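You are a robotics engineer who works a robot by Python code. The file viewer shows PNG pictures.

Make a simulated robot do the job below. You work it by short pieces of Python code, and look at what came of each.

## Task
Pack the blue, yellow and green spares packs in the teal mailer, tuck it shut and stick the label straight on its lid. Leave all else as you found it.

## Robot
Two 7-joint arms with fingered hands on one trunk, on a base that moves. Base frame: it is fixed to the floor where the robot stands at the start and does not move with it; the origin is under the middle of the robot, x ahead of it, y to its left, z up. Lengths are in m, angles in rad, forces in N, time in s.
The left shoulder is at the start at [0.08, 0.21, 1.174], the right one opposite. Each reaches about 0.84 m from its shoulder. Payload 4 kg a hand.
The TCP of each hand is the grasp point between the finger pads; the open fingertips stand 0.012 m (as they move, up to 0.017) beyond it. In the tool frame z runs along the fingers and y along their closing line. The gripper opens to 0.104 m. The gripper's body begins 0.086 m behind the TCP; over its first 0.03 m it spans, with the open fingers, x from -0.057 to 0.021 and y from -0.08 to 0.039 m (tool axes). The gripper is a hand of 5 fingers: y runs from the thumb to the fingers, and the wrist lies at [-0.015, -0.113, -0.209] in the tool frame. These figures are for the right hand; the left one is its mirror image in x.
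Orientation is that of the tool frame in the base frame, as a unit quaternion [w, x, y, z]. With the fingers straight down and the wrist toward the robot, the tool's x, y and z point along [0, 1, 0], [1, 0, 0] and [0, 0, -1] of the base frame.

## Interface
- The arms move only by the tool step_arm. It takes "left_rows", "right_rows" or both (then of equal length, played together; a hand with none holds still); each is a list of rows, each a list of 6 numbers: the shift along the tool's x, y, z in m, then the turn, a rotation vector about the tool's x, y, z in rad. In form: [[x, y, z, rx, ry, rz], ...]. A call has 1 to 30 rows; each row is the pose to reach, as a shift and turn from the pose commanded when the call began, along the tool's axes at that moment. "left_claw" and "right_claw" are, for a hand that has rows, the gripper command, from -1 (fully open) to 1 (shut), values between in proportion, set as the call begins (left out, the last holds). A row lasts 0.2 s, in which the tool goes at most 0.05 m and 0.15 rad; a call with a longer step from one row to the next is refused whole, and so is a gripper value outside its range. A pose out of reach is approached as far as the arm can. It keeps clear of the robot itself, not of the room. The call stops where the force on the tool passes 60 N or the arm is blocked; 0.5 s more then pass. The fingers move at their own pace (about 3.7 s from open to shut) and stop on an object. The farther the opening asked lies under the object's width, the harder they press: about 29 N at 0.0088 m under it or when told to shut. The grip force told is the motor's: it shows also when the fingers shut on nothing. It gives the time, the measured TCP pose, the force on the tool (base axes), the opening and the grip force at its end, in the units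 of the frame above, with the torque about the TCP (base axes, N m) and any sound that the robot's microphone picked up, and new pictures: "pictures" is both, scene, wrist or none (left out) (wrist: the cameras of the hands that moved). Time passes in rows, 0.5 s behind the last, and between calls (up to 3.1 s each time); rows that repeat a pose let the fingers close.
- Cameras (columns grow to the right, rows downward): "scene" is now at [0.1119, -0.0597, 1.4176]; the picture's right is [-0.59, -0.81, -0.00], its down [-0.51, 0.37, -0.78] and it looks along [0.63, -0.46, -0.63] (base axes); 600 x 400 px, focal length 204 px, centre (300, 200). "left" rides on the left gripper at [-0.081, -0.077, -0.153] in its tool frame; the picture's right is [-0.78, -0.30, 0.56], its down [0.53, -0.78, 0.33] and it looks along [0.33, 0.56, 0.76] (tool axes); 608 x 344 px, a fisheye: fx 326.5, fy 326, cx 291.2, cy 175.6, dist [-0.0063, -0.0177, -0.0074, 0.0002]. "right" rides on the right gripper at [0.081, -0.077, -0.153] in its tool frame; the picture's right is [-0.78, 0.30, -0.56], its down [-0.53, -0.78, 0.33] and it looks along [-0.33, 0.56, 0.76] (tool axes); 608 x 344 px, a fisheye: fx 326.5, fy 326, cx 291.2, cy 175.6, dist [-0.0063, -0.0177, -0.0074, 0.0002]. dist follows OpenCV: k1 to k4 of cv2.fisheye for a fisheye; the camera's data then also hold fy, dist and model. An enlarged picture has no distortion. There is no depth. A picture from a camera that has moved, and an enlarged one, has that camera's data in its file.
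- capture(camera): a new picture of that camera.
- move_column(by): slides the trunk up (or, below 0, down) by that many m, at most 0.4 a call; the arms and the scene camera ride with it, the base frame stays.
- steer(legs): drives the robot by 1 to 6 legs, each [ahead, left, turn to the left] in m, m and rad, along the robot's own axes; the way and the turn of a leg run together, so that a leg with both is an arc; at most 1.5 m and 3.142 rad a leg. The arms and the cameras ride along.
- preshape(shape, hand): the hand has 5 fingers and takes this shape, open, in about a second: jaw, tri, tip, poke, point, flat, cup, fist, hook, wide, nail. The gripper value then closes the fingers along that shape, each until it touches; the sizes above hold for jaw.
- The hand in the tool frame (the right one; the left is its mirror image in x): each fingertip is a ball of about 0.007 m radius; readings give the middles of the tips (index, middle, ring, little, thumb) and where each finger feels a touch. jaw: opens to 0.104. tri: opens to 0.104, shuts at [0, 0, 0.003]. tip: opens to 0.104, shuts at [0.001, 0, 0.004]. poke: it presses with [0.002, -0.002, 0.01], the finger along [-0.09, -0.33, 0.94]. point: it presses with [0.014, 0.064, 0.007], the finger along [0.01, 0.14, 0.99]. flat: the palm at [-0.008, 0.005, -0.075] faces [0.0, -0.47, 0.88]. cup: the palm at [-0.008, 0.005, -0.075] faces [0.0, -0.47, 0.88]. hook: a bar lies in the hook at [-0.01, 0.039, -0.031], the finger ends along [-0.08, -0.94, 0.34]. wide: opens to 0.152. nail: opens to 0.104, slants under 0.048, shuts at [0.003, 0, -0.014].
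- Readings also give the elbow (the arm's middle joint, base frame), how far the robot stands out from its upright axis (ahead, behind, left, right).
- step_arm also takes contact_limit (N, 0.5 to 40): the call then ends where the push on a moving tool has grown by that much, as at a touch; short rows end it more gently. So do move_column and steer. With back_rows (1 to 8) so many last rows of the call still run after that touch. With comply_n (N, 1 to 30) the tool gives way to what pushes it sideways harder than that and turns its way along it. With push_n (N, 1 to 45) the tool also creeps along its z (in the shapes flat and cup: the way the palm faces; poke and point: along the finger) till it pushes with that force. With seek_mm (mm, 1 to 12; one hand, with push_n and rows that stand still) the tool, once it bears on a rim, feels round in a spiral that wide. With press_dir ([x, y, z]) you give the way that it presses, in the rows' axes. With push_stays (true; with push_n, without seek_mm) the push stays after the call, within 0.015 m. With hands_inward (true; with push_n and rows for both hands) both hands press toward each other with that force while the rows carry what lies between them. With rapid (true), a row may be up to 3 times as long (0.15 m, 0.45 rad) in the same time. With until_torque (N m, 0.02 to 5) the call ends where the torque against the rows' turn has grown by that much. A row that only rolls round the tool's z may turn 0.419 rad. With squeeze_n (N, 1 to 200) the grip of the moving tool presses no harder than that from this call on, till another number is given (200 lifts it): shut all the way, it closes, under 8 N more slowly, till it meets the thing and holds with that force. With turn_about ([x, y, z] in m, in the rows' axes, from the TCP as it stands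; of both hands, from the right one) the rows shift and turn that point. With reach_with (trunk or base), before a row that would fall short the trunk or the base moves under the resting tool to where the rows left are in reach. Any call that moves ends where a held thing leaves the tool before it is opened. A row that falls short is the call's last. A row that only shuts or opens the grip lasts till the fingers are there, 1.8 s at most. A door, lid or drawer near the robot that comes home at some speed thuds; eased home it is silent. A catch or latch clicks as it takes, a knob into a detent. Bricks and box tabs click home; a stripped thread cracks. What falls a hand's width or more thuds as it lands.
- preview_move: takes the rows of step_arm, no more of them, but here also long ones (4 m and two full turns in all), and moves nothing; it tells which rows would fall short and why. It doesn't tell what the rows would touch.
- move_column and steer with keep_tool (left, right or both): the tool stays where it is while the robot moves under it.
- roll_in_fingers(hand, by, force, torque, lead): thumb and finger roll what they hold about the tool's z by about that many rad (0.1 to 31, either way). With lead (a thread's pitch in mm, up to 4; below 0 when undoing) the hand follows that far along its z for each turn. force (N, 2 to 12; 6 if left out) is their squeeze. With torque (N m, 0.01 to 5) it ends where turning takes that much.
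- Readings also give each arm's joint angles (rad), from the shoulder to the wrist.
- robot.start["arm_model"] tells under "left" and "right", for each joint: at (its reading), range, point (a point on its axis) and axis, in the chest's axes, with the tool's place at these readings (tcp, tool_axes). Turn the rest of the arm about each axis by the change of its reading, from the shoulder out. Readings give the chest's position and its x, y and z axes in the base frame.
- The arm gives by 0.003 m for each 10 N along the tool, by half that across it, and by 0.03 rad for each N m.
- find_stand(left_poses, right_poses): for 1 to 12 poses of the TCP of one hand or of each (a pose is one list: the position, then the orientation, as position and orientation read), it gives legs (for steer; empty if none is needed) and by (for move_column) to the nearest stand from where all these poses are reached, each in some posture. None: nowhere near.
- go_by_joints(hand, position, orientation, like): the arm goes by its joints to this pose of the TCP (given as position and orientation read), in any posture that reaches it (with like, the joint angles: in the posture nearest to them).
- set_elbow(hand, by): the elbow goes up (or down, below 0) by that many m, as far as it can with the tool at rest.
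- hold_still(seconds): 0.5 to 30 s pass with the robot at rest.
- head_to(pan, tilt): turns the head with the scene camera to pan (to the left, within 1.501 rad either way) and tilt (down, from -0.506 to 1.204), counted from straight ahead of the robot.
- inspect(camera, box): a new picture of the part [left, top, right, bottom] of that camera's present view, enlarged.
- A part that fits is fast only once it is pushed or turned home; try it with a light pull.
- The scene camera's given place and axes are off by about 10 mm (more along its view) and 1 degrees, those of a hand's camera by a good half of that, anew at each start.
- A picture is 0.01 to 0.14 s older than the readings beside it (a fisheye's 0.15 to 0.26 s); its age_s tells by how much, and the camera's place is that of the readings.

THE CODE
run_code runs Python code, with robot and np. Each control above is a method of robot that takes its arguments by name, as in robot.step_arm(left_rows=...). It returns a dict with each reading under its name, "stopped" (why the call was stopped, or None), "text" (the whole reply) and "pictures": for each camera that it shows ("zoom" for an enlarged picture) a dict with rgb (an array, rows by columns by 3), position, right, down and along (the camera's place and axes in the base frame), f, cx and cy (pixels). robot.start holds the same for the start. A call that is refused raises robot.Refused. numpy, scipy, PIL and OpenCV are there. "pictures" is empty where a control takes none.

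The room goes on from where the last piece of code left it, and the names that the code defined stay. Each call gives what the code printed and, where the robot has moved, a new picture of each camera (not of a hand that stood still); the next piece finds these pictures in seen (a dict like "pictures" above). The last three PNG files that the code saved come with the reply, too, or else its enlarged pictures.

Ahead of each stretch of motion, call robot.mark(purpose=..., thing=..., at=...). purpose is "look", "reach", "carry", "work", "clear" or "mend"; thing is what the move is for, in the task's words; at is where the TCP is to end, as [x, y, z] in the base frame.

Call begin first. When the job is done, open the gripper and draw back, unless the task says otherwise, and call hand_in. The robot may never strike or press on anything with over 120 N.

Request:
begin()

```text
The code runs in /workdir/runs/start0.
t: 0.0
left_position: [0.4276, -0.0171, 1.0045]
left_orientation: [-0.001, 0.707, 0.707, 0.0]
left_ft_force: [0.3, 0.0, 0.3]
left_wrist_torque: [-0.01, 0.0, 0.01]
left_gripper_width: 0.1037
left_finger_force: 0.0
left_shape: jaw
left_fingertips: [[-0.0057, 0.0579, 0.003], [0.0116, 0.0591, 0.0043], [0.0281, 0.0605, -0.0001], [0.0429, 0.0569, -0.0191], [0.0007, -0.0588, 0.0022]]
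left_joint angles: [-0.942, 0.766, 0.255, 1.904, -0.649, -2.011, 0.236]
left_elbow: [0.1898, 0.048, 0.9467]
right_position: [0.3906, -0.43, 1.0652]
right_orientation: [-0.001, 0.707, 0.707, 0.0]
right_ft_force: [0.0, -0.2, 0.8]
right_wrist_torque: [-0.03, -0.01, -0.02]
right_gripper_width: 0.1037
right_finger_force: 0.0
right_shape: jaw
right_fingertips: [[0.0055, 0.0583, 0.0032], [-0.0102, 0.0595, 0.0046], [-0.0278, 0.0586, -0.0001], [-0.0432, 0.057, -0.0189], [-0.0006, -0.0592, 0.0028]]
right_joint angles: [1.269, 1.033, -0.471, 1.883, 1.044, -2.012, -0.038]
right_elbow: [0.1463, -0.4508, 1.0029]
trunk travel left (down, up): [-0.549, 0.291]
robot x, y, heading: [-0.0006, 0.0015, 0.001]
stands out: [0.504, 0.27, 0.3, 0.522]
chest position: [0.0023, -0.0018, 1.1737]
chest axes: [[1.0, 0.0, -0.0019], [0.0, 1.0, 0.0017], [0.0019, -0.0017, 1.0]]
head pan, tilt: [-0.627, 0.674]
at 0 s; pictures: scene, right, left
```

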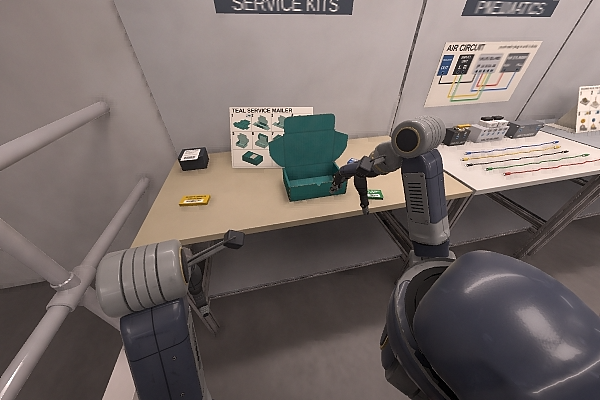

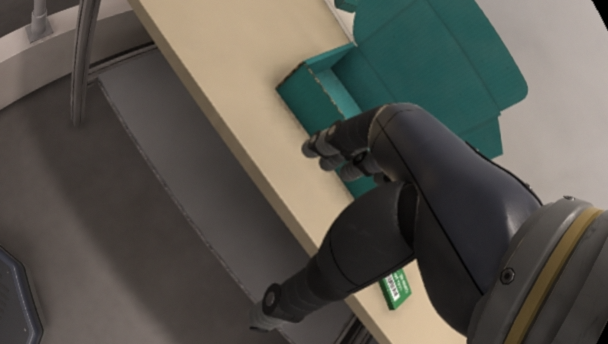

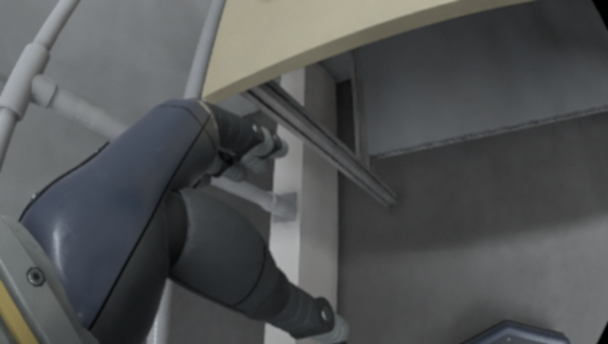

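```python
import numpy as np, json
from PIL import Image
print(robot.start.keys())
for k,v in robot.start['pictures'].items():
    print(k,{a:b for a,b in v.items() if a!='rgb'})
def sv(p,name,s=1):
    im=Image.fromarray(p['rgb'] if isinstance(p,dict) else p)
    if s!=1: im=im.resize((int(im.width*s),int(im.height*s)),Image.LANCZOS)
    im.save(name)
r=robot.inspect(camera='scene',box=[222,100,327,170]); print(r['text']); z1=r['pictures']['zoom']; sv(z1,'a.png')
print(z1['rgb'].shape)
r=robot.inspect(camera='scene',box=[255,105,405,215]); z2=r['pictures']['zoom']; sv(z2,'b.png')
r=robot.inspect(camera='scene',box=[140,130,260,220]); z3=r['pictures']['zoom']; sv(z3,'c.png')
print(json.dumps(robot.start['arm_model']))
```

```text
dict_keys(['stopped', 'text', 't', 'left_position', 'left_orientation', 'left_ft_force', 'left_wrist_torque', 'left_gripper_width', 'left_finger_force', 'left_shape', 'left_fingertips', 'left_joint angles', 'left_elbow', 'right_position', 'right_orientation', 'right_ft_force', 'right_wrist_torque', 'right_gripper_width', 'right_finger_force', 'right_shape', 'right_fingertips', 'right_joint angles', 'right_elbow', 'trunk travel left (down, up)', 'robot x, y, heading', 'stands out', 'chest position', 'chest axes', 'head pan, tilt', 'pictures', 'arm_model'])
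scene {'position': array([ 0.1119, -0.0597,  1.4176]), 'right': array([-5.868e-01, -8.097e-01, -2.000e-04]), 'down': array([-0.5068,  0.3675, -0.7798]), 'along': array([ 0.6315, -0.4575, -0.6261]), 'f': 204.0, 'cx': 300.0, 'cy': 200.0, 'age_s': 0.031}
right {'position': array([ 0.3144, -0.3487,  1.2174]), 'right': array([ 0.2955, -0.7768,  0.5561]), 'down': array([-0.7771, -0.534 , -0.333 ]), 'along': array([ 0.5556, -0.3338, -0.7615]), 'f': 326.5, 'cx': 291.2, 'cy': 175.6, 'fy': 326.0, 'dist': array([-0.0063, -0.0177, -0.0074,  0.0002]), 'model': 'fisheye', 'age_s': 0.232}
left {'position': array([ 0.3523, -0.0977,  1.1577]), 'right': array([-0.2979, -0.7752, -0.5571]), 'down': array([-0.7759,  0.5366, -0.3317]), 'along': array([ 0.5561,  0.3335, -0.7613]), 'f': 326.5, 'cx': 291.2, 'cy': 175.6, 'fy': 326.0, 'dist': array([-0.0063, -0.0177, -0.0074,  0.0002]), 'model': 'fisheye', 'age_s': 0.173}
5.71 times; it has an f, cx and cy of its own
(400, 600, 3)
{"left": {"at": [-0.943, 0.76655, 0.25429, 1.90398, -0.64874, -2.01027, 0.23475], "range": [[-1.8675, 1.8675], [-1.15192, 2.16421], [-2.56563, 2.56563], [0.03491, 2.56563], [-2.86234, 2.86234], [-2.00713, 2.00713], [-3.00197, 3.00197]], "point": [[0.0776, 0.2121, 0.0699], [0.0777, 0.212, -0.0001], [0.1145, 0.1614, -0.0648], [0.1881, 0.0515, -0.2291], [0.2191, 0.0449, -0.1363], [0.3097, 0.0023, 0.0414], [0.352, 0.0022, -0.0144]], "axis": [[-0.0019, 0.0017, 1.0], [-0.8093, -0.5873, -0.0006], [-0.4088, 0.5627, 0.7185], [-0.6772, -0.7148, 0.1745], [-0.4444, 0.2084, -0.8712], [-0.1853, -0.9729, -0.1382], [-0.6041, 0.0019, 0.7969]], "slides": [false, false, false, false, false, false, false], "tcp": [0.4238, -0.0132, -0.1675], "tool_axes": [[0.0, 1.0, -0.0024], [1.0, 0.0, 0.0028], [0.0028, -0.0024, -1.0]]}, "right": {"at": [1.26851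, 1.03236, -0.47089, 1.88304, 1.04406, -2.01289, -0.0391], "range": [[-1.8675, 1.8675], [-1.15192, 2.16421], [-2.56563, 2.56563], [0.03491, 2.56563], [-2.86234, 2.86234], [-2.00713, 2.00713], [-3.00197, 3.00197]], "point": [[0.0776, -0.2079, 0.0706], [0.0777, -0.208, 0.0006], [0.1008, -0.2818, -0.0454], [0.1434, -0.4481, -0.168], [0.1793, -0.4339, -0.0779], [0.2734, -0.4407, 0.103], [0.3157, -0.4408, 0.0472]], "axis": [[0.0019, -0.0017, -1.0], [-0.9546, -0.2978, -0.0013], [0.2566, -0.8204, -0.5109], [-0.7822, -0.4868, 0.3888], [0.4614, -0.0333, 0.8866], [-0.0313, -0.9993, -0.0212], [0.604, -0.002, -0.797]], "slides": [false, false, false, false, false, false, false], "tcp": [0.3874, -0.4262, -0.106], "tool_axes": [[0.0001, 1.0, -0.0025], [1.0, -0.0001, 0.0028], [0.0028, -0.0025, -1.0]]}}
at 0 s; pictures: a.png, b.png, c.png
```

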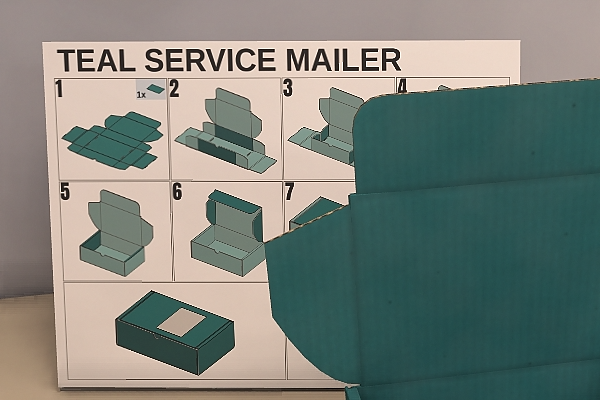

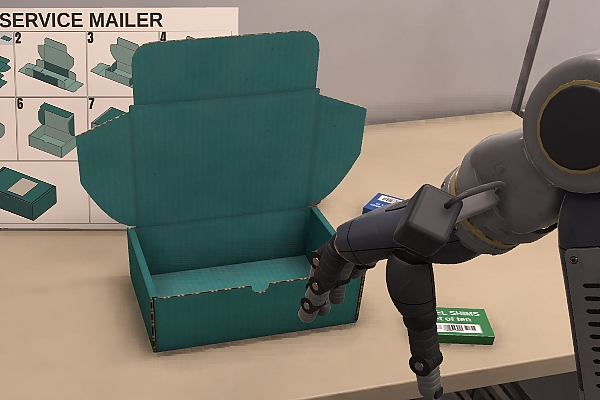

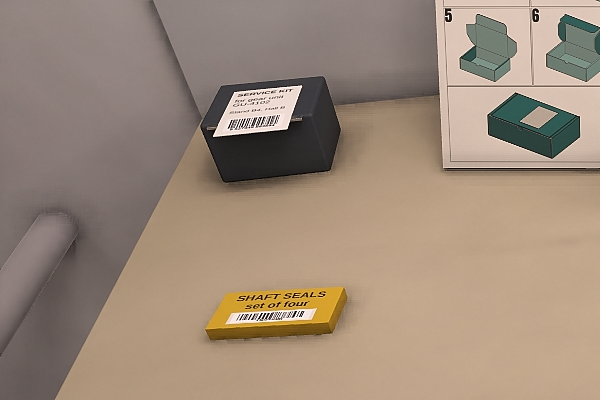

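```python
r=robot.inspect(camera='scene',box=[228,128,288,168]); z=r['pictures']['zoom']; sv(z,'a.png',1.5)
r=robot.inspect(camera='scene',box=[168,140,222,176]); z4=r['pictures']['zoom']; sv(z4,'b.png',1.5)
r=robot.inspect(camera='scene',box=[262,110,362,210]); z5=r['pictures']['zoom']; sv(z5,'c.png',2)
for z in (z1,z2,z3,z4,z5): print({a:b for a,b in z.items() if a!='rgb'}, z['rgb'].shape)
```

```text
{'position': array([ 0.1119, -0.0597,  1.4176]), 'right': array([-5.868e-01, -8.097e-01, -2.000e-04]), 'down': array([-0.5068,  0.3675, -0.7798]), 'along': array([ 0.6315, -0.4575, -0.6261]), 'f': 1165.8, 'cx': 445.7, 'cy': 571.4, 'age_s': 0.031} (400, 600, 3)
{'position': array([ 0.1119, -0.0597,  1.4176]), 'right': array([-5.868e-01, -8.097e-01, -2.000e-04]), 'down': array([-0.5068,  0.3675, -0.7798]), 'along': array([ 0.6315, -0.4575, -0.6261]), 'f': 741.9, 'cx': 190.9, 'cy': 345.5, 'age_s': 0.031} (400, 600, 3)
{'position': array([ 0.1119, -0.0597,  1.4176]), 'right': array([-5.868e-01, -8.097e-01, -2.000e-04]), 'down': array([-0.5068,  0.3675, -0.7798]), 'along': array([ 0.6315, -0.4575, -0.6261]), 'f': 906.7, 'cx': 744.4, 'cy': 311.1, 'age_s': 0.031} (400, 600, 3)
{'position': array([ 0.1119, -0.0597,  1.4176]), 'right': array([-5.868e-01, -8.097e-01, -2.000e-04]), 'down': array([-0.5068,  0.3675, -0.7798]), 'along': array([ 0.6315, -0.4575, -0.6261]), 'f': 2266.8, 'cx': 1466.7, 'cy': 666.7, 'age_s': 0.031} (400, 600, 3)
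{'position': array([ 0.1119, -0.0597,  1.4176]), 'right': array([-5.868e-01, -8.097e-01, -2.000e-04]), 'down': array([-0.5068,  0.3675, -0.7798]), 'along': array([ 0.6315, -0.4575, -0.6261]), 'f': 816.1, 'cx': 252.0, 'cy': 360.0, 'age_s': 0.031} (400, 600, 3)
at 0 s; pictures: a.png, b.png, c.png
```

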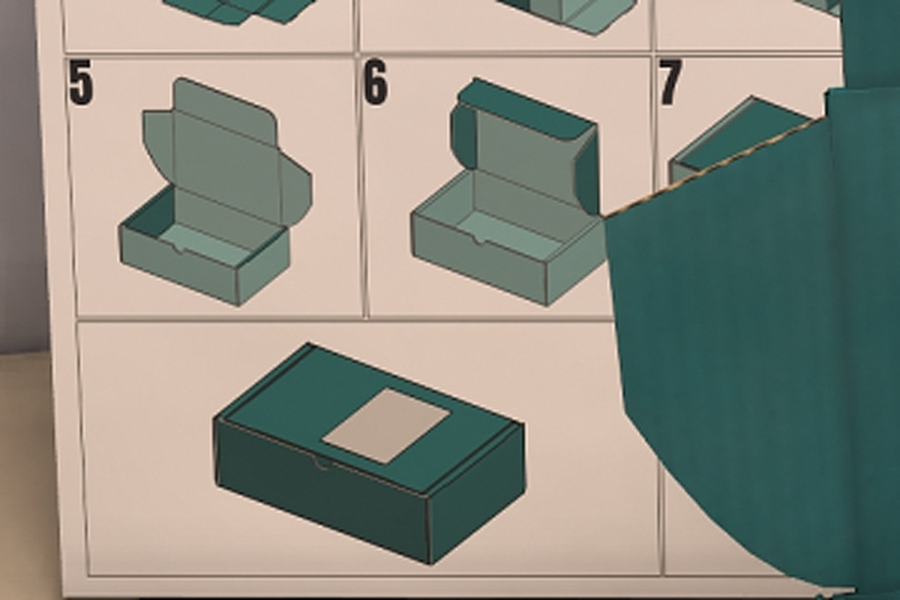

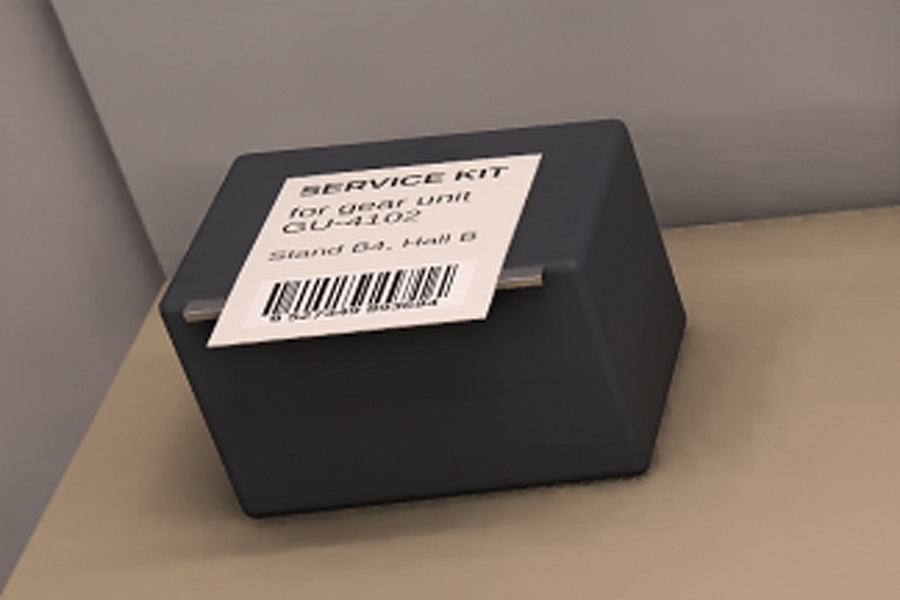

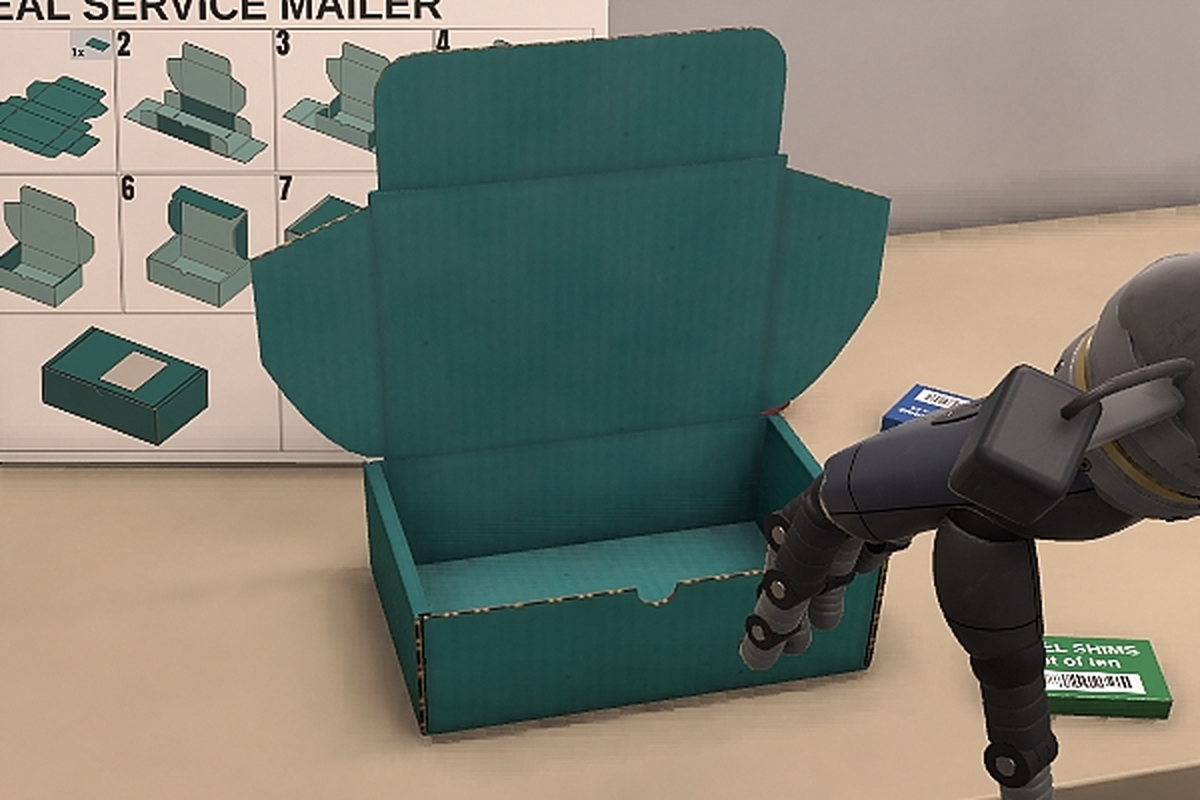

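```python
import cv2
from scipy.spatial.transform import Rotation as Rot
from scipy.optimize import least_squares
def camR(p): 
    M=np.array([p['right'],p['down'],p['along']]).T
    u,s,vt=np.linalg.svd(M); return u@vt
def ray(p,u,v):
    fy=p.get('fy',p['f'])
    x=(u-p['cx'])/p['f']; y=(v-p['cy'])/fy
    if p.get('model')=='fisheye':
        thd=np.hypot(x,y); k=p['dist']; th=thd
        for _ in range(30):
            th=th-(th*(1+k[0]*th**2+k[1]*th**4+k[2]*th**6+k[3]*th**8)-thd)/(1+3*k[0]*th**2+5*k[1]*th**4+7*k[2]*th**6+9*k[3]*th**8)
        d=np.array([np.sin(th)*x/max(thd,1e-9),np.sin(th)*y/max(thd,1e-9),np.cos(th)])
    else: d=np.array([x,y,1.]); d/=np.linalg.norm(d)
    return np.array(p['position']),camR(p)@d
def proj(p,X):
    X=np.atleast_2d(X); c=(X-np.array(p['position']))@camR(p)
    fy=p.get('fy',p['f'])
    if p.get('model')=='fisheye':
        r=np.hypot(c[:,0],c[:,1]); th=np.arctan2(r,c[:,2]); k=p['dist']
        thd=th*(1+k[0]*th**2+k[1]*th**4+k[2]*th**6+k[3]*th**8)
        x=thd*c[:,0]/r; y=thd*c[:,1]/r
    else: x=c[:,0]/c[:,2]; y=c[:,1]/c[:,2]
    return np.c_[p['cx']+p['f']*x,p['cy']+fy*y]
def onz(p,u,v,z):
    o,d=ray(p,u,v); return o+d*(z-o[2])/d[2]
def tri(*obs):
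    A=np.zeros((3,3));b=np.zeros(3);rs=[]
    for p,u,v in obs:
        o,d=ray(p,u,v); M=np.eye(3)-np.outer(d,d); A+=M;b+=M@o;rs.append((o,M))
    X=np.linalg.solve(A,b); return X,[round(float(np.linalg.norm(M@(X-o))),4) for o,M in rs]
np.set_printoptions(precision=4,suppress=True)
S0=robot.start['pictures']
r=robot.inspect(camera='right',box=[250,20,400,140]); zr1=r['pictures']['zoom']; sv(zr1,'a.png',2)
r=robot.inspect(camera='right',box=[340,240,460,330]); zr2=r['pictures']['zoom']; sv(zr2,'b.png',1.5)
r=robot.inspect(camera='right',box=[320,0,560,170]); zr3=r['pictures']['zoom']; sv(zr3,'c.png',2)
for z in (zr1,zr2,zr3): print({a:b for a,b in z.items() if a!='rgb'}, z['rgb'].shape)
```

```text
{'position': array([ 0.3144, -0.3487,  1.2174]), 'right': array([ 0.2955, -0.7768,  0.5561]), 'down': array([-0.7771, -0.534 , -0.333 ]), 'along': array([ 0.5556, -0.3338, -0.7615]), 'f': 1176.2, 'cx': 162.2, 'cy': 687.7, 'age_s': 0.232} (608, 608, 3)
{'position': array([ 0.3144, -0.3487,  1.2174]), 'right': array([ 0.2955, -0.7768,  0.5561]), 'down': array([-0.7771, -0.534 , -0.333 ]), 'along': array([ 0.5556, -0.3338, -0.7615]), 'f': 1274.2, 'cx': -194.9, 'cy': -192.6, 'age_s': 0.232} (608, 608, 3)
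{'position': array([ 0.3144, -0.3487,  1.2174]), 'right': array([ 0.2955, -0.7768,  0.5561]), 'down': array([-0.7771, -0.534 , -0.333 ]), 'along': array([ 0.5556, -0.3338, -0.7615]), 'f': 479.7, 'cx': -42.6, 'cy': 520.8, 'age_s': 0.232} (608, 608, 3)
at 0 s; pictures: a.png, b.png, c.png
```

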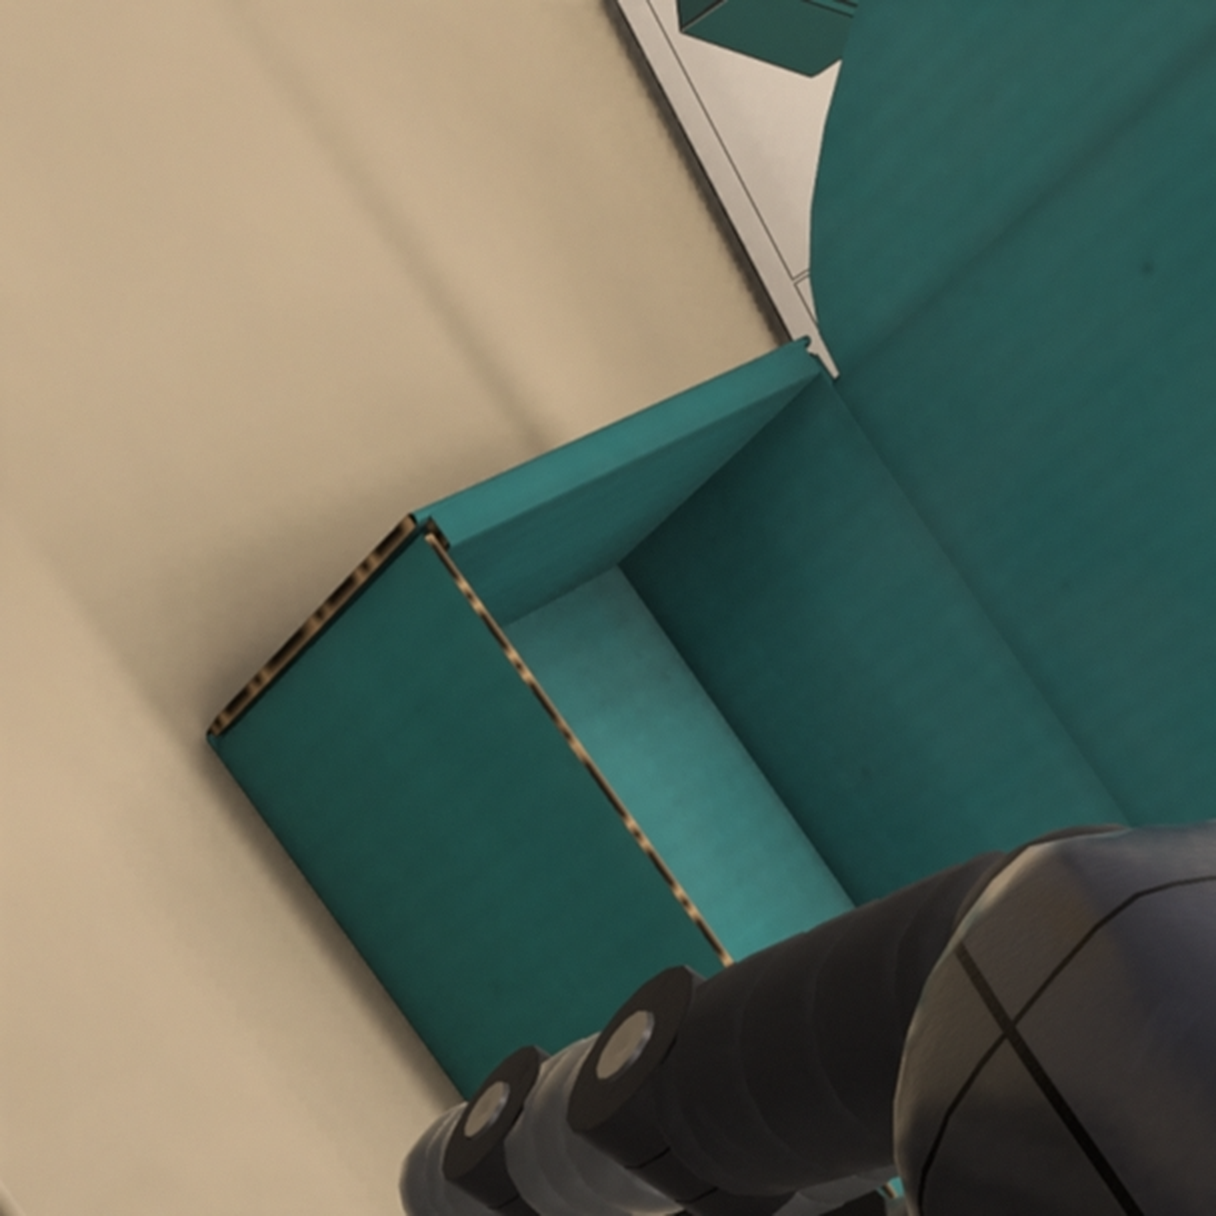

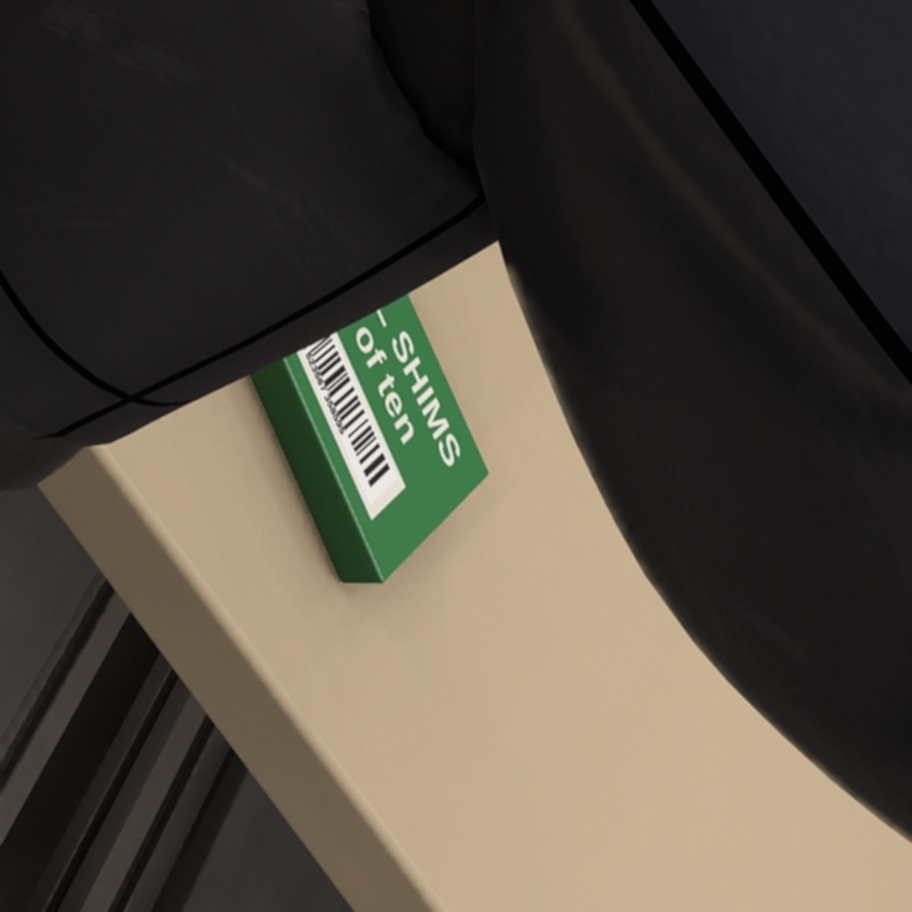

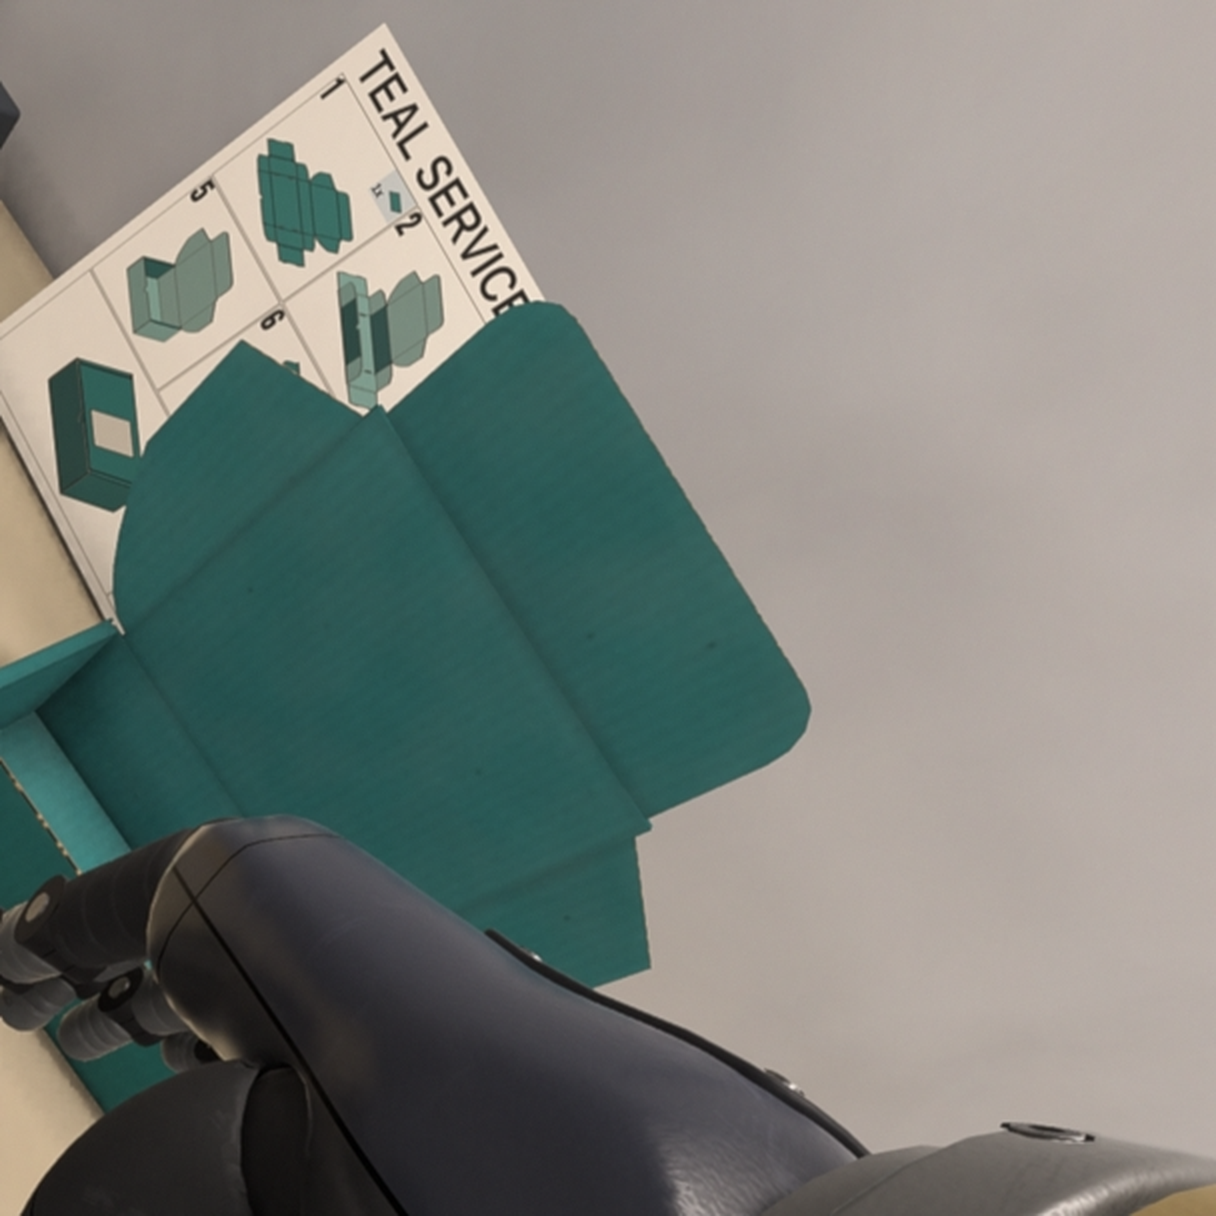

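```python
def T(name,*obs):
    X,e=tri(*obs); print(name,X,e); return X
P={}
P['FLb']=T('FL bottom',(z5,420/2,735/2),(zr1,208/2,738/2))
P['FLt']=T('FL top',(z5,417/2,615/2),(zr1,412/2,515/2))
P['BLt']=T('BL top outer',(z5,364/2,463/2),(zr1,808/2,337/2))
P['BLin']=T('BL inner floor',(z5,417/2,565/2),(zr1,620/2,565/2))
P['lidL']=T('lid TL',(z5,369/2,192/2),(zr3,379/2,405/2))
P['lidR']=T('lid TR',(z5,787/2,154/2),(zr3,652/2,827/2))
P['wL']=T('wing L tip',(z5,251/2,260/2),(zr3,241/2,340/2))
P['wR']=T('wing R tip',(z5,890/2,198/2),(zr3,651/2,967/2))
T('spot',(z5,684/2,67/2),(zr3,712/2,645/2))
T('spot2',(z5,626/2,133/2),(zr3,591/2,636/2))
T('green',(z5,1172/2,700/2),(zr2,383/1.5,581/1.5))
T('green',(z5,1150/2,640/2),(zr2,488/1.5,472/1.5))
T('green b',(z5,1168/2,719/2),(zr2,342/1.5,581/1.5))
T('sheet TL',(z1,42,41),(zr3,385/2,23/2))
```

```text
FL bottom [ 0.6962 -0.4255  0.8585] [0.0029, 0.0029]
FL top [ 0.6876 -0.4219  0.9435] [0.002, 0.002]
BL top outer [ 0.847  -0.4907  0.9359] [0.0037, 0.0037]
BL inner floor [ 0.7815 -0.4827  0.9011] [0.0028, 0.0028]
lid TL [ 0.8401 -0.5009  1.0975] [0.0029, 0.0029]
lid TR [ 0.7416 -0.7091  1.1007] [0.0017, 0.0017]
wing L tip [ 0.8658 -0.4406  1.0665] [0.0031, 0.0031]
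wing R tip [ 0.7171 -0.7708  1.0695] [0.0018, 0.0018]
spot [ 0.7673 -0.6527  1.151 ] [0.0021, 0.0021]
spot2 [ 0.7817 -0.6273  1.1182] [0.0022, 0.0022]
green [ 0.459  -0.7516  0.8791] [0.0007, 0.0007]
green [ 0.5021 -0.7914  0.8763] [0.0007, 0.0007]
green b [ 0.4602 -0.7559  0.8631] [0.0009, 0.0009]
sheet TL [ 1.27   -0.4375  1.1277] [0.0061, 0.0061]
at 0 s; pictures: none, as the robot has not moved
```

```python
sc=S0['scene']
for zt in (0.86,):
    for n,(u,v) in dict(edgeL=(190,237),edgeM=(300,220),edgeR=(474,192),backL=(178,158),backR=(390,136),sideL=(133,243)).items():
        print(n,onz(sc,u,v,zt))
    print('box FL',onz(z5,420/2,735/2,zt),'FR',onz(z5,870/2,668/2,zt))
    print('yellow',[onz(z3,u,v,zt+0.015) for u,v in [(205,330),(330,322),(346,287),(225,292)]])
    print('disp',[onz(z4,u/1.5,v/1.5,zt) for u,v in [(245,519),(650,476),(688,322)]])
    print('blue',onz(z5,915/2,384/2,zt+0.02),onz(z5,883/2,418/2,zt+0.02))
    print('red',onz(z5,775/2,411/2,zt+0.02))
    print('sheet',onz(z1,58,390,zt))
r=robot.inspect(camera='scene',box=[0,150,375,400]); z=r['pictures']['zoom']; sv(z,'a.png',2)
r=robot.inspect(camera='scene',box=[300,100,600,300]); z=r['pictures']['zoom']; sv(z,'b.png',2)
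r=robot.capture(camera='left'); sv(r['pictures']['left'],'c.png',2)
```

```text
edgeL [ 0.7339 -0.0264  0.86  ]
edgeM [ 0.5737 -0.3942  0.86  ]
edgeR [ 0.2531 -1.148   0.86  ]
backL [ 1.414  -0.1183  0.86  ]
backR [ 0.8889 -1.419   0.86  ]
sideL [0.8211 0.1399 0.86  ]
box FL [ 0.6905 -0.4229  0.86  ] FR [ 0.5905 -0.6632  0.86  ]
yellow [array([ 0.9315, -0.0328,  0.875 ]), array([ 0.8751, -0.1306,  0.875 ]), array([ 0.9213, -0.1596,  0.875 ]), array([ 0.9828, -0.0609,  0.875 ])]
disp [array([ 1.2373, -0.1072,  0.86  ]), array([ 1.1891, -0.2196,  0.86  ]), array([ 1.2894, -0.262 ,  0.86  ])]
blue [ 0.7909 -0.9108  0.88  ] [ 0.7691 -0.8558  0.88  ]
red [ 0.8198 -0.803   0.88  ]
sheet [ 1.1124 -0.3308  0.86  ]
at 0 s; pictures: a.png, b.png, c.png
```

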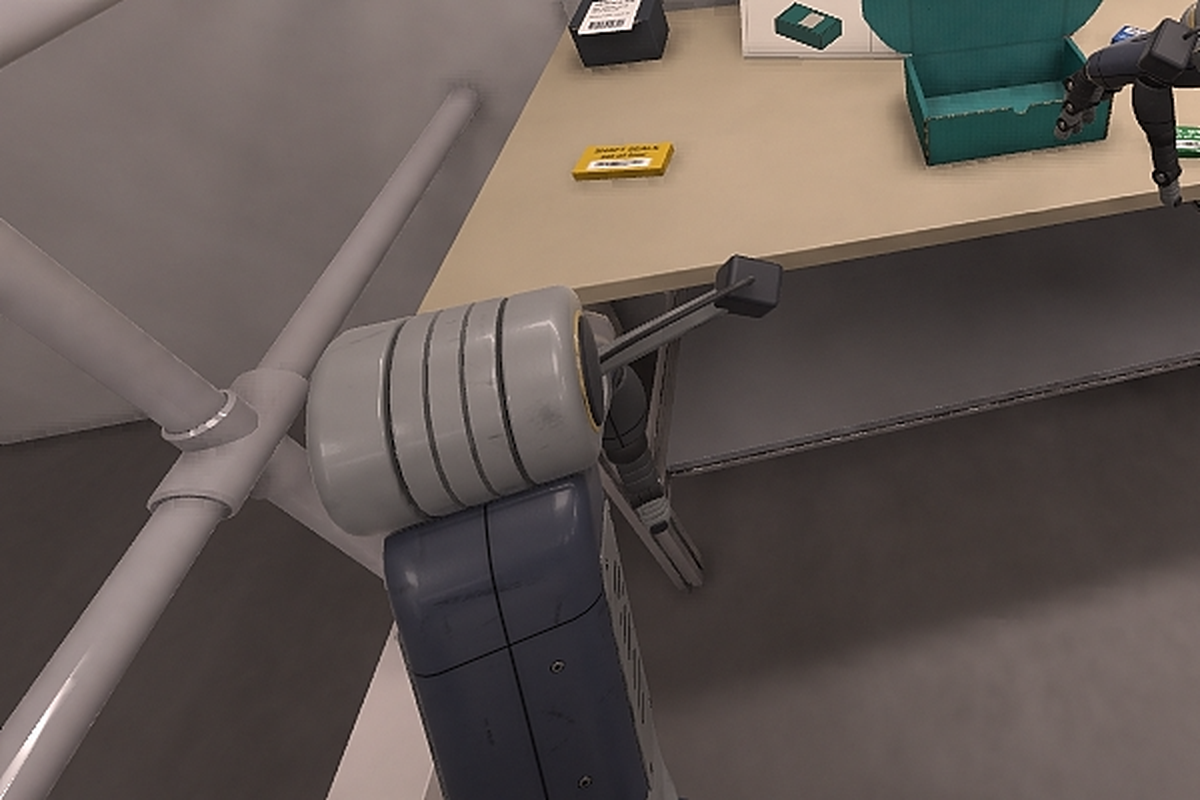

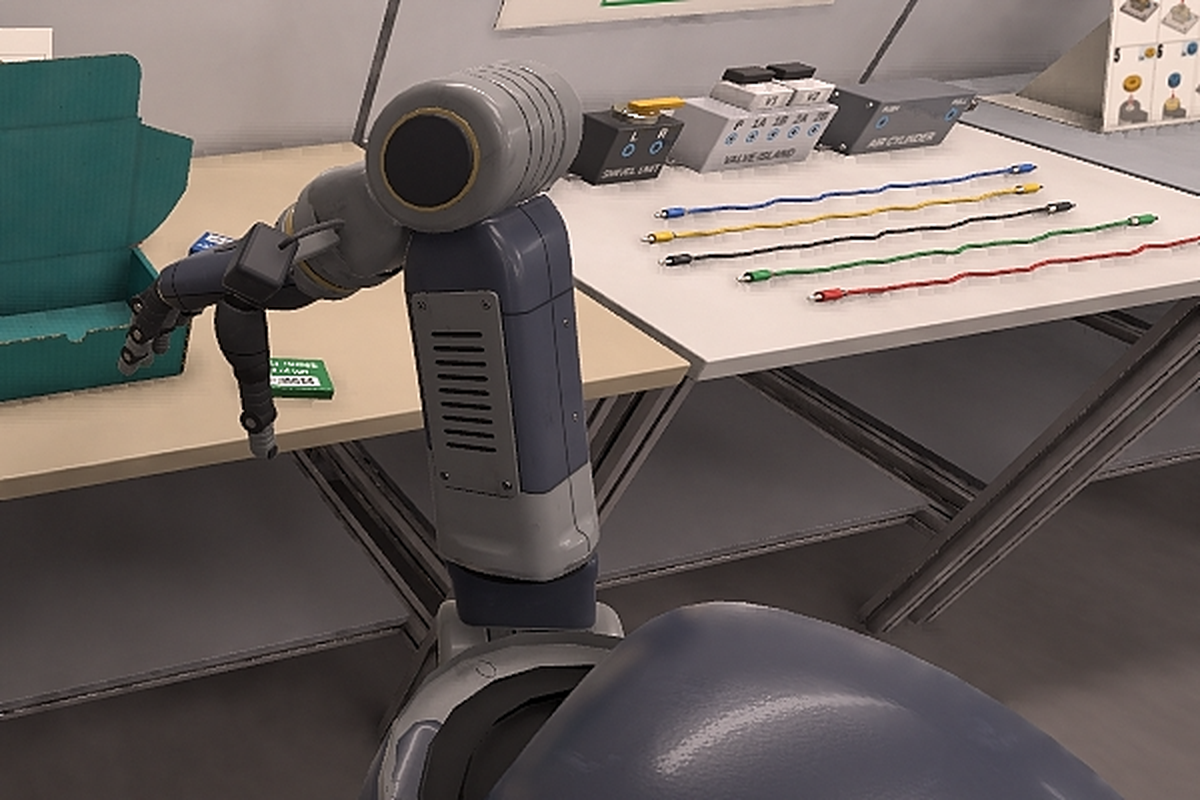

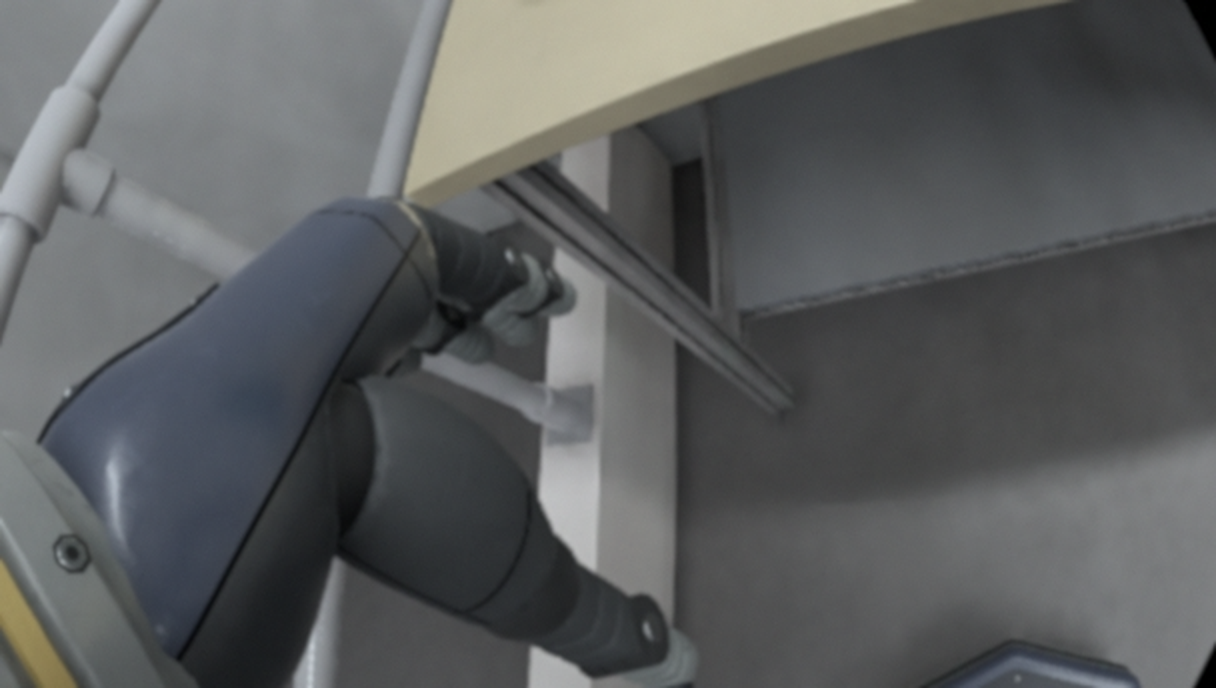

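```python
AM=robot.start['arm_model']
print('base corner', onz(S0['left'],508,322,0.25), onz(S0['left'],508,322,0.1), onz(S0['right'],45,330,0.25), onz(S0['right'],20,255,0.25))
print('leg foot', onz(S0['left'],395,205,0.0), onz(sc,700/3.2,150+585/3.2,0))
def fk(h,q,full=False):
    m=AM[h]; R=np.eye(3); t=np.zeros(3); pts=[]
    for i in range(7):
        a=np.array(m['axis'][i]); a/=np.linalg.norm(a); p=np.array(m['point'][i])
        pts.append(R@p+t)
        Ri=Rot.from_rotvec(a*(q[i]-m['at'][i])).as_matrix()
        t=R@(p-Ri@p)+t; R=R@Ri
    p=R@np.array(m['tcp'])+t; Rt=R@np.array(m['tool_axes']).T
    return (p,Rt,pts) if full else (p,Rt)
def ik(h,p,R,q0=None,w=0.003):
    m=AM[h]; lo,hi=np.array(m['range']).T
    q0=np.clip(np.array(m['at'] if q0 is None else q0),lo+1e-3,hi-1e-3)
    def f(q):
        pp,RR=fk(h,q)
        return np.r_[pp-p,0.3*Rot.from_matrix(R.T@RR).as_rotvec(),w*(q-q0),w*2*((2*q-lo-hi)/(hi-lo))**3]
    s=least_squares(f,q0,bounds=(lo,hi),max_nfev=60)
    return s.x,np.linalg.norm(s.fun[:6])
RD=np.array([[0,1,0],[1,0,0],[0,0,-1.]]).T
def Rx(a): return Rot.from_euler('x',a,degrees=True).as_matrix()
def Ry(a): return Rot.from_euler('y',a,degrees=True).as_matrix()
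def Rz(a): return Rot.from_euler('z',a,degrees=True).as_matrix()
for by in (0.05,0.15,0.25):
    c=np.array([0.34,-0.247,1.174+by]); print('by',by)
    for n,h,p,R in [('green','right',(0.75,-0.47,0.872),Rz(-15)@RD),('blue','right',(1.06,-0.54,0.875),Rz(-30)@RD),('yellow','left',(0.89,0.277,0.872),RD),
                ('inboxR','right',(0.88,-0.29,0.88),RD),('inboxL','left',(0.88,-0.2,0.88),RD),('wing','right',(0.93,-0.42,1.03),RD),('wing2','right',(0.88,-0.38,1.03),Rz(45)@RD),('flap','right',(0.95,-0.3,1.15),Rz(20)@RD),('side','right',(0.95,-0.37,1.05),Rz(15)@Rx(70)@RD)]:
        q,e=ik(h,np.array(p)-c,R); print(' ',n,q.round(2),round(e,4),'elbow',(fk(h,q,True)[2][3]+c).round(2))
```

```text
base corner [ 0.2493 -0.1149  0.25  ] [ 0.2323 -0.1178  0.1   ] [ 0.1337 -0.2595  0.25  ] [ 0.2796 -0.1013  0.25  ]
leg foot [0.8087 0.0537 0.    ] [0.7812 0.0707 0.    ]
by 0.05
  green [ 0.79 -0.09 -0.75  2.11 -0.18 -1.41  0.17] 0.0001 elbow [ 0.38 -0.44  0.93]
  blue [ 0.33  1.09 -0.86  0.65  0.29 -1.06  0.79] 0.0002 elbow [ 0.66 -0.55  1.07]
  yellow [ 0.41  0.87  0.69  1.01  0.02 -1.36 -1.01] 0.0001 elbow [0.62 0.04 1.02]
  inboxR [ 0.29  0.69 -1.06  1.54  0.15 -1.42  0.82] 0.0001 elbow [ 0.59 -0.53  0.99]
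  inboxL [-0.75  0.5   0.48  1.54 -0.38 -1.35  0.21] 0.0 elbow [ 0.5  -0.13  0.95]
  wing [ 0.6   1.15 -1.03  1.55  0.67 -1.54  0.62] 0.0001 elbow [ 0.63 -0.62  1.09]
  wing2 [ 0.68  1.11 -0.99  1.58  1.14 -1.45 -0.14] 0.0 elbow [ 0.61 -0.63  1.08]
  flap [ 0.28  1.49 -0.92  1.25  0.96 -1.57  0.42] 0.0001 elbow [ 0.7  -0.55  1.19]
  side [ 0.49  0.87 -0.43  0.99  1.56 -1.37  0.1 ] 0.0001 elbow [ 0.61 -0.57  1.02]
by 0.15
  green [ 0.77 -0.26 -0.62  1.86 -0.21 -1.01  0.1 ] 0.0002 elbow [ 0.34 -0.4   1.04]
  blue [ 0.2   1.06 -0.91  0.28  0.32 -0.74  0.84] 0.0009 elbow [ 0.67 -0.52  1.17]
  yellow [ 0.47  0.8   0.7   0.76  0.09 -1.09 -1.11] 0.0002 elbow [0.61 0.05 1.1 ]
  inboxR [ 0.27  0.52 -1.05  1.33 -0.01 -1.14  0.82] 0.0001 elbow [ 0.55 -0.51  1.06]
  inboxL [-0.72  0.37  0.44  1.34 -0.36 -1.06  0.33] 0.0 elbow [ 0.48 -0.1   1.04]
  wing [ 0.57  0.83 -0.98  1.52  0.41 -1.38  0.5 ] 0.0001 elbow [ 0.59 -0.59  1.11]
  wing2 [ 0.69  0.83 -1.01  1.54  0.94 -1.34 -0.31] 0.0 elbow [ 0.57 -0.6   1.11]
  flap [ 0.3   1.23 -0.96  1.35  0.78 -1.45  0.41] 0.0001 elbow [ 0.68 -0.55  1.21]
  side [ 0.43  0.79 -0.36  0.78  1.55 -1.34 -0.19] 0.0001 elbow [ 0.6  -0.54  1.1 ]
by 0.25
  green [ 0.84 -0.26 -0.62  1.52 -0.21 -0.67  0.1 ] 0.0002 elbow [ 0.35 -0.39  1.14]
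  blue [ 0.1   0.98 -1.03  0.03  0.38 -0.45  0.96] 0.0349 elbow [ 0.66 -0.5   1.25]
  yellow [ 0.65  0.88  0.76  0.21  0.08 -0.7  -1.31] 0.0015 elbow [0.6  0.09 1.22]
  inboxR [ 0.17  0.47 -1.    1.01 -0.11 -0.83  0.93] 0.0002 elbow [ 0.54 -0.49  1.15]
  inboxL [-0.68  0.36  0.43  1.01 -0.43 -0.74  0.45] 0.0001 elbow [ 0.48 -0.1   1.14]
  wing [ 0.55  0.61 -0.95  1.37  0.24 -1.14  0.42] 0.0001 elbow [ 0.55 -0.55  1.17]
  wing2 [ 0.68  0.61 -0.99  1.39  0.81 -1.16 -0.51] 0.0 elbow [ 0.53 -0.57  1.17]
  flap [ 0.3   0.97 -0.95  1.33  0.58 -1.3   0.34] 0.0001 elbow [ 0.64 -0.54  1.25]
  side [ 0.31  0.85 -0.14  0.31  1.49 -1.32 -0.59] 0.0008 elbow [ 0.62 -0.52  1.21]
at 0 s; pictures: none, as the robot has not moved
```

```python
th=-0.40
U=np.array([np.cos(th),np.sin(th),0]); V=np.array([-np.sin(th),np.cos(th),0])
tgt=(0.35*U-0.235*V)[:2]
M=np.array([[np.sin(th),-(1-np.cos(th))],[1-np.cos(th),np.sin(th)]])/th
al=np.linalg.solve(M,tgt); print(tgt,al)
endR=np.r_[tgt,0]+0.39*U-0.43*V+[0,0,1.185]
robot.mark(purpose='reach',thing='spares packs and teal mailer',at=endR.tolist())
r=robot.move_column(by=0.12); print(r['stopped'])
r=robot.steer(legs=[[float(al[0]),float(al[1]),th]]); print(r['text']); s1=r['pictures']['scene']
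r=robot.head_to(pan=0.0,tilt=0.85); print(r['text']); s2=r['pictures']['scene']; last=r
```

```text
[ 0.2309 -0.3527] [ 0.2983 -0.3019]
None
t: 5.2
left_position: [0.6164, -0.5323, 1.1254]
left_orientation: [-0.002, 0.833, 0.554, 0.0]
left_ft_force: [0.0, 0.3, -0.1]
left_wrist_torque: [-0.01, 0.04, 0.02]
left_gripper_width: 0.1037
left_finger_force: 0.0
left_shape: jaw
left_fingertips: [[-0.0057, 0.0579, 0.003], [0.0116, 0.0591, 0.0043], [0.0281, 0.0605, -0.0001], [0.0429, 0.0569, -0.0191], [0.0007, -0.0588, 0.0022]]
left_joint angles: [-0.946, 0.768, 0.257, 1.904, -0.651, -2.011, 0.232]
left_elbow: [0.4219, -0.3795, 1.0676]
right_position: [0.4241, -0.8975, 1.1849]
right_orientation: [-0.002, 0.832, 0.554, 0.0]
right_ft_force: [0.0, 0.8, 0.2]
right_wrist_torque: [0.0, 0.0, -0.02]
right_gripper_width: 0.1037
right_finger_force: 0.0
right_shape: jaw
right_fingertips: [[0.0055, 0.0583, 0.0032], [-0.0102, 0.0595, 0.0046], [-0.0278, 0.0586, -0.0001], [-0.0432, 0.057, -0.0189], [-0.0006, -0.0592, 0.0028]]
right_joint angles: [1.267, 1.031, -0.471, 1.883, 1.044, -2.014, -0.038]
right_elbow: [0.1908, -0.8218, 1.1248]
trunk travel left (down, up): [-0.669, 0.171]
robot x, y, heading: [0.2323, -0.3515, -0.394]
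stands out: [0.504, 0.27, 0.299, 0.523]
chest position: [0.231, -0.3542, 1.2953]
chest axes: [[0.9223, -0.3866, -0.0021], [0.3866, 0.9223, 0.0021], [0.0011, -0.0027, 1.0]]
head pan, tilt: [-0.627, 0.674]
t: 6.6
left_position: [0.6164, -0.5319, 1.1253]
left_orientation: [-0.002, 0.833, 0.554, 0.0]
left_ft_force: [0.0, -0.5, -1.0]
left_wrist_torque: [-0.04, 0.0, -0.03]
left_gripper_width: 0.1037
left_finger_force: 0.0
left_shape: jaw
left_fingertips: [[-0.0057, 0.0579, 0.003], [0.0116, 0.0591, 0.0043], [0.0281, 0.0605, -0.0001], [0.0429, 0.0569, -0.0191], [0.0007, -0.0588, 0.0022]]
left_joint angles: [-0.946, 0.768, 0.257, 1.902, -0.651, -2.011, 0.234]
left_elbow: [0.4219, -0.3795, 1.0676]
right_position: [0.4241, -0.8972, 1.1852]
right_orientation: [-0.002, 0.832, 0.554, 0.0]
right_ft_force: [-0.6, -0.3, -0.4]
right_wrist_torque: [0.02, 0.02, -0.01]
right_gripper_width: 0.1037
right_finger_force: 0.0
right_shape: jaw
right_fingertips: [[0.0055, 0.0583, 0.0032], [-0.0102, 0.0595, 0.0046], [-0.0278, 0.0586, -0.0001], [-0.0432, 0.057, -0.0189], [-0.0006, -0.0592, 0.0028]]
right_joint angles: [1.267, 1.031, -0.471, 1.883, 1.044, -2.014, -0.038]
right_elbow: [0.1908, -0.8218, 1.1248]
trunk travel left (down, up): [-0.669, 0.171]
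robot x, y, heading: [0.2323, -0.3515, -0.394]
stands out: [0.504, 0.27, 0.299, 0.522]
chest position: [0.2308, -0.3545, 1.2943]
chest axes: [[0.9223, -0.3865, -0.0019], [0.3865, 0.9223, 0.0017], [0.0011, -0.0023, 1.0]]
head pan, tilt: [0.0, 0.848]
at 7 s; pictures: scene, right, left
```

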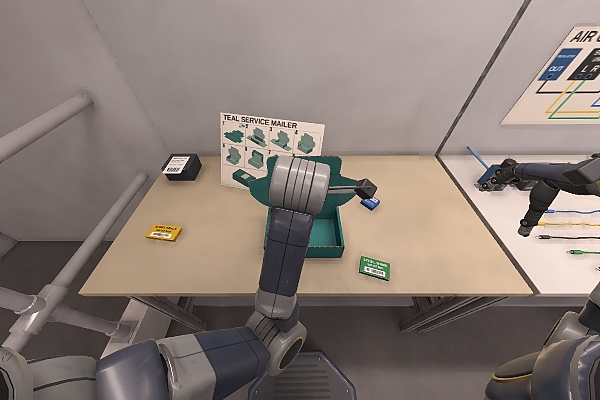

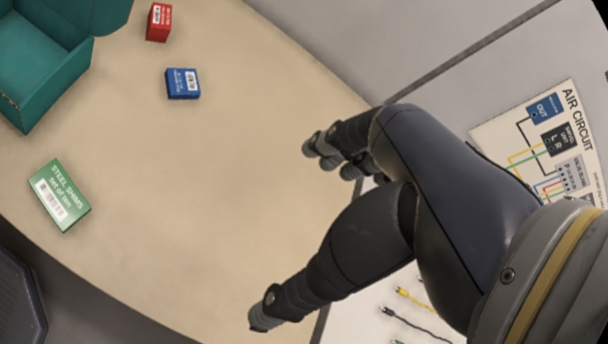

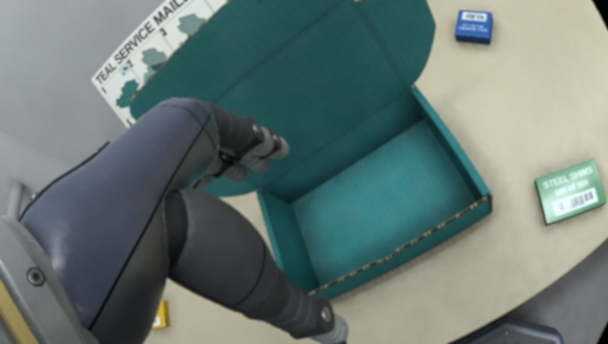

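```python
Z={}
def zoom(key,cam,box,fn=None,s=1.5):
    z=robot.inspect(camera=cam,box=[int(round(b)) for b in box])['pictures']['zoom']; z['cam']=cam; z['s']=s; Z[key]=z
    if fn: sv(z,fn,s)
    return z
for k,z,c,s in [('z1',z1,'scene',1),('z3',z3,'scene',1),('z4',z4,'scene',1.5),('z5',z5,'scene',2),('zr1',zr1,'right',2),('zr2',zr2,'right',1.5),('zr3',zr3,'right',2)]:
    z['cam']=c; z['s']=s; Z[k]=z
zoom('gS','scene',[305,225,405,292],'a.png',2)
zoom('gR','right',[10,145,110,245],'b.png')
zoom('gL','left',[518,148,608,238],'c.png')
```

```text
at 7 s; pictures: a.png, b.png, c.png
```

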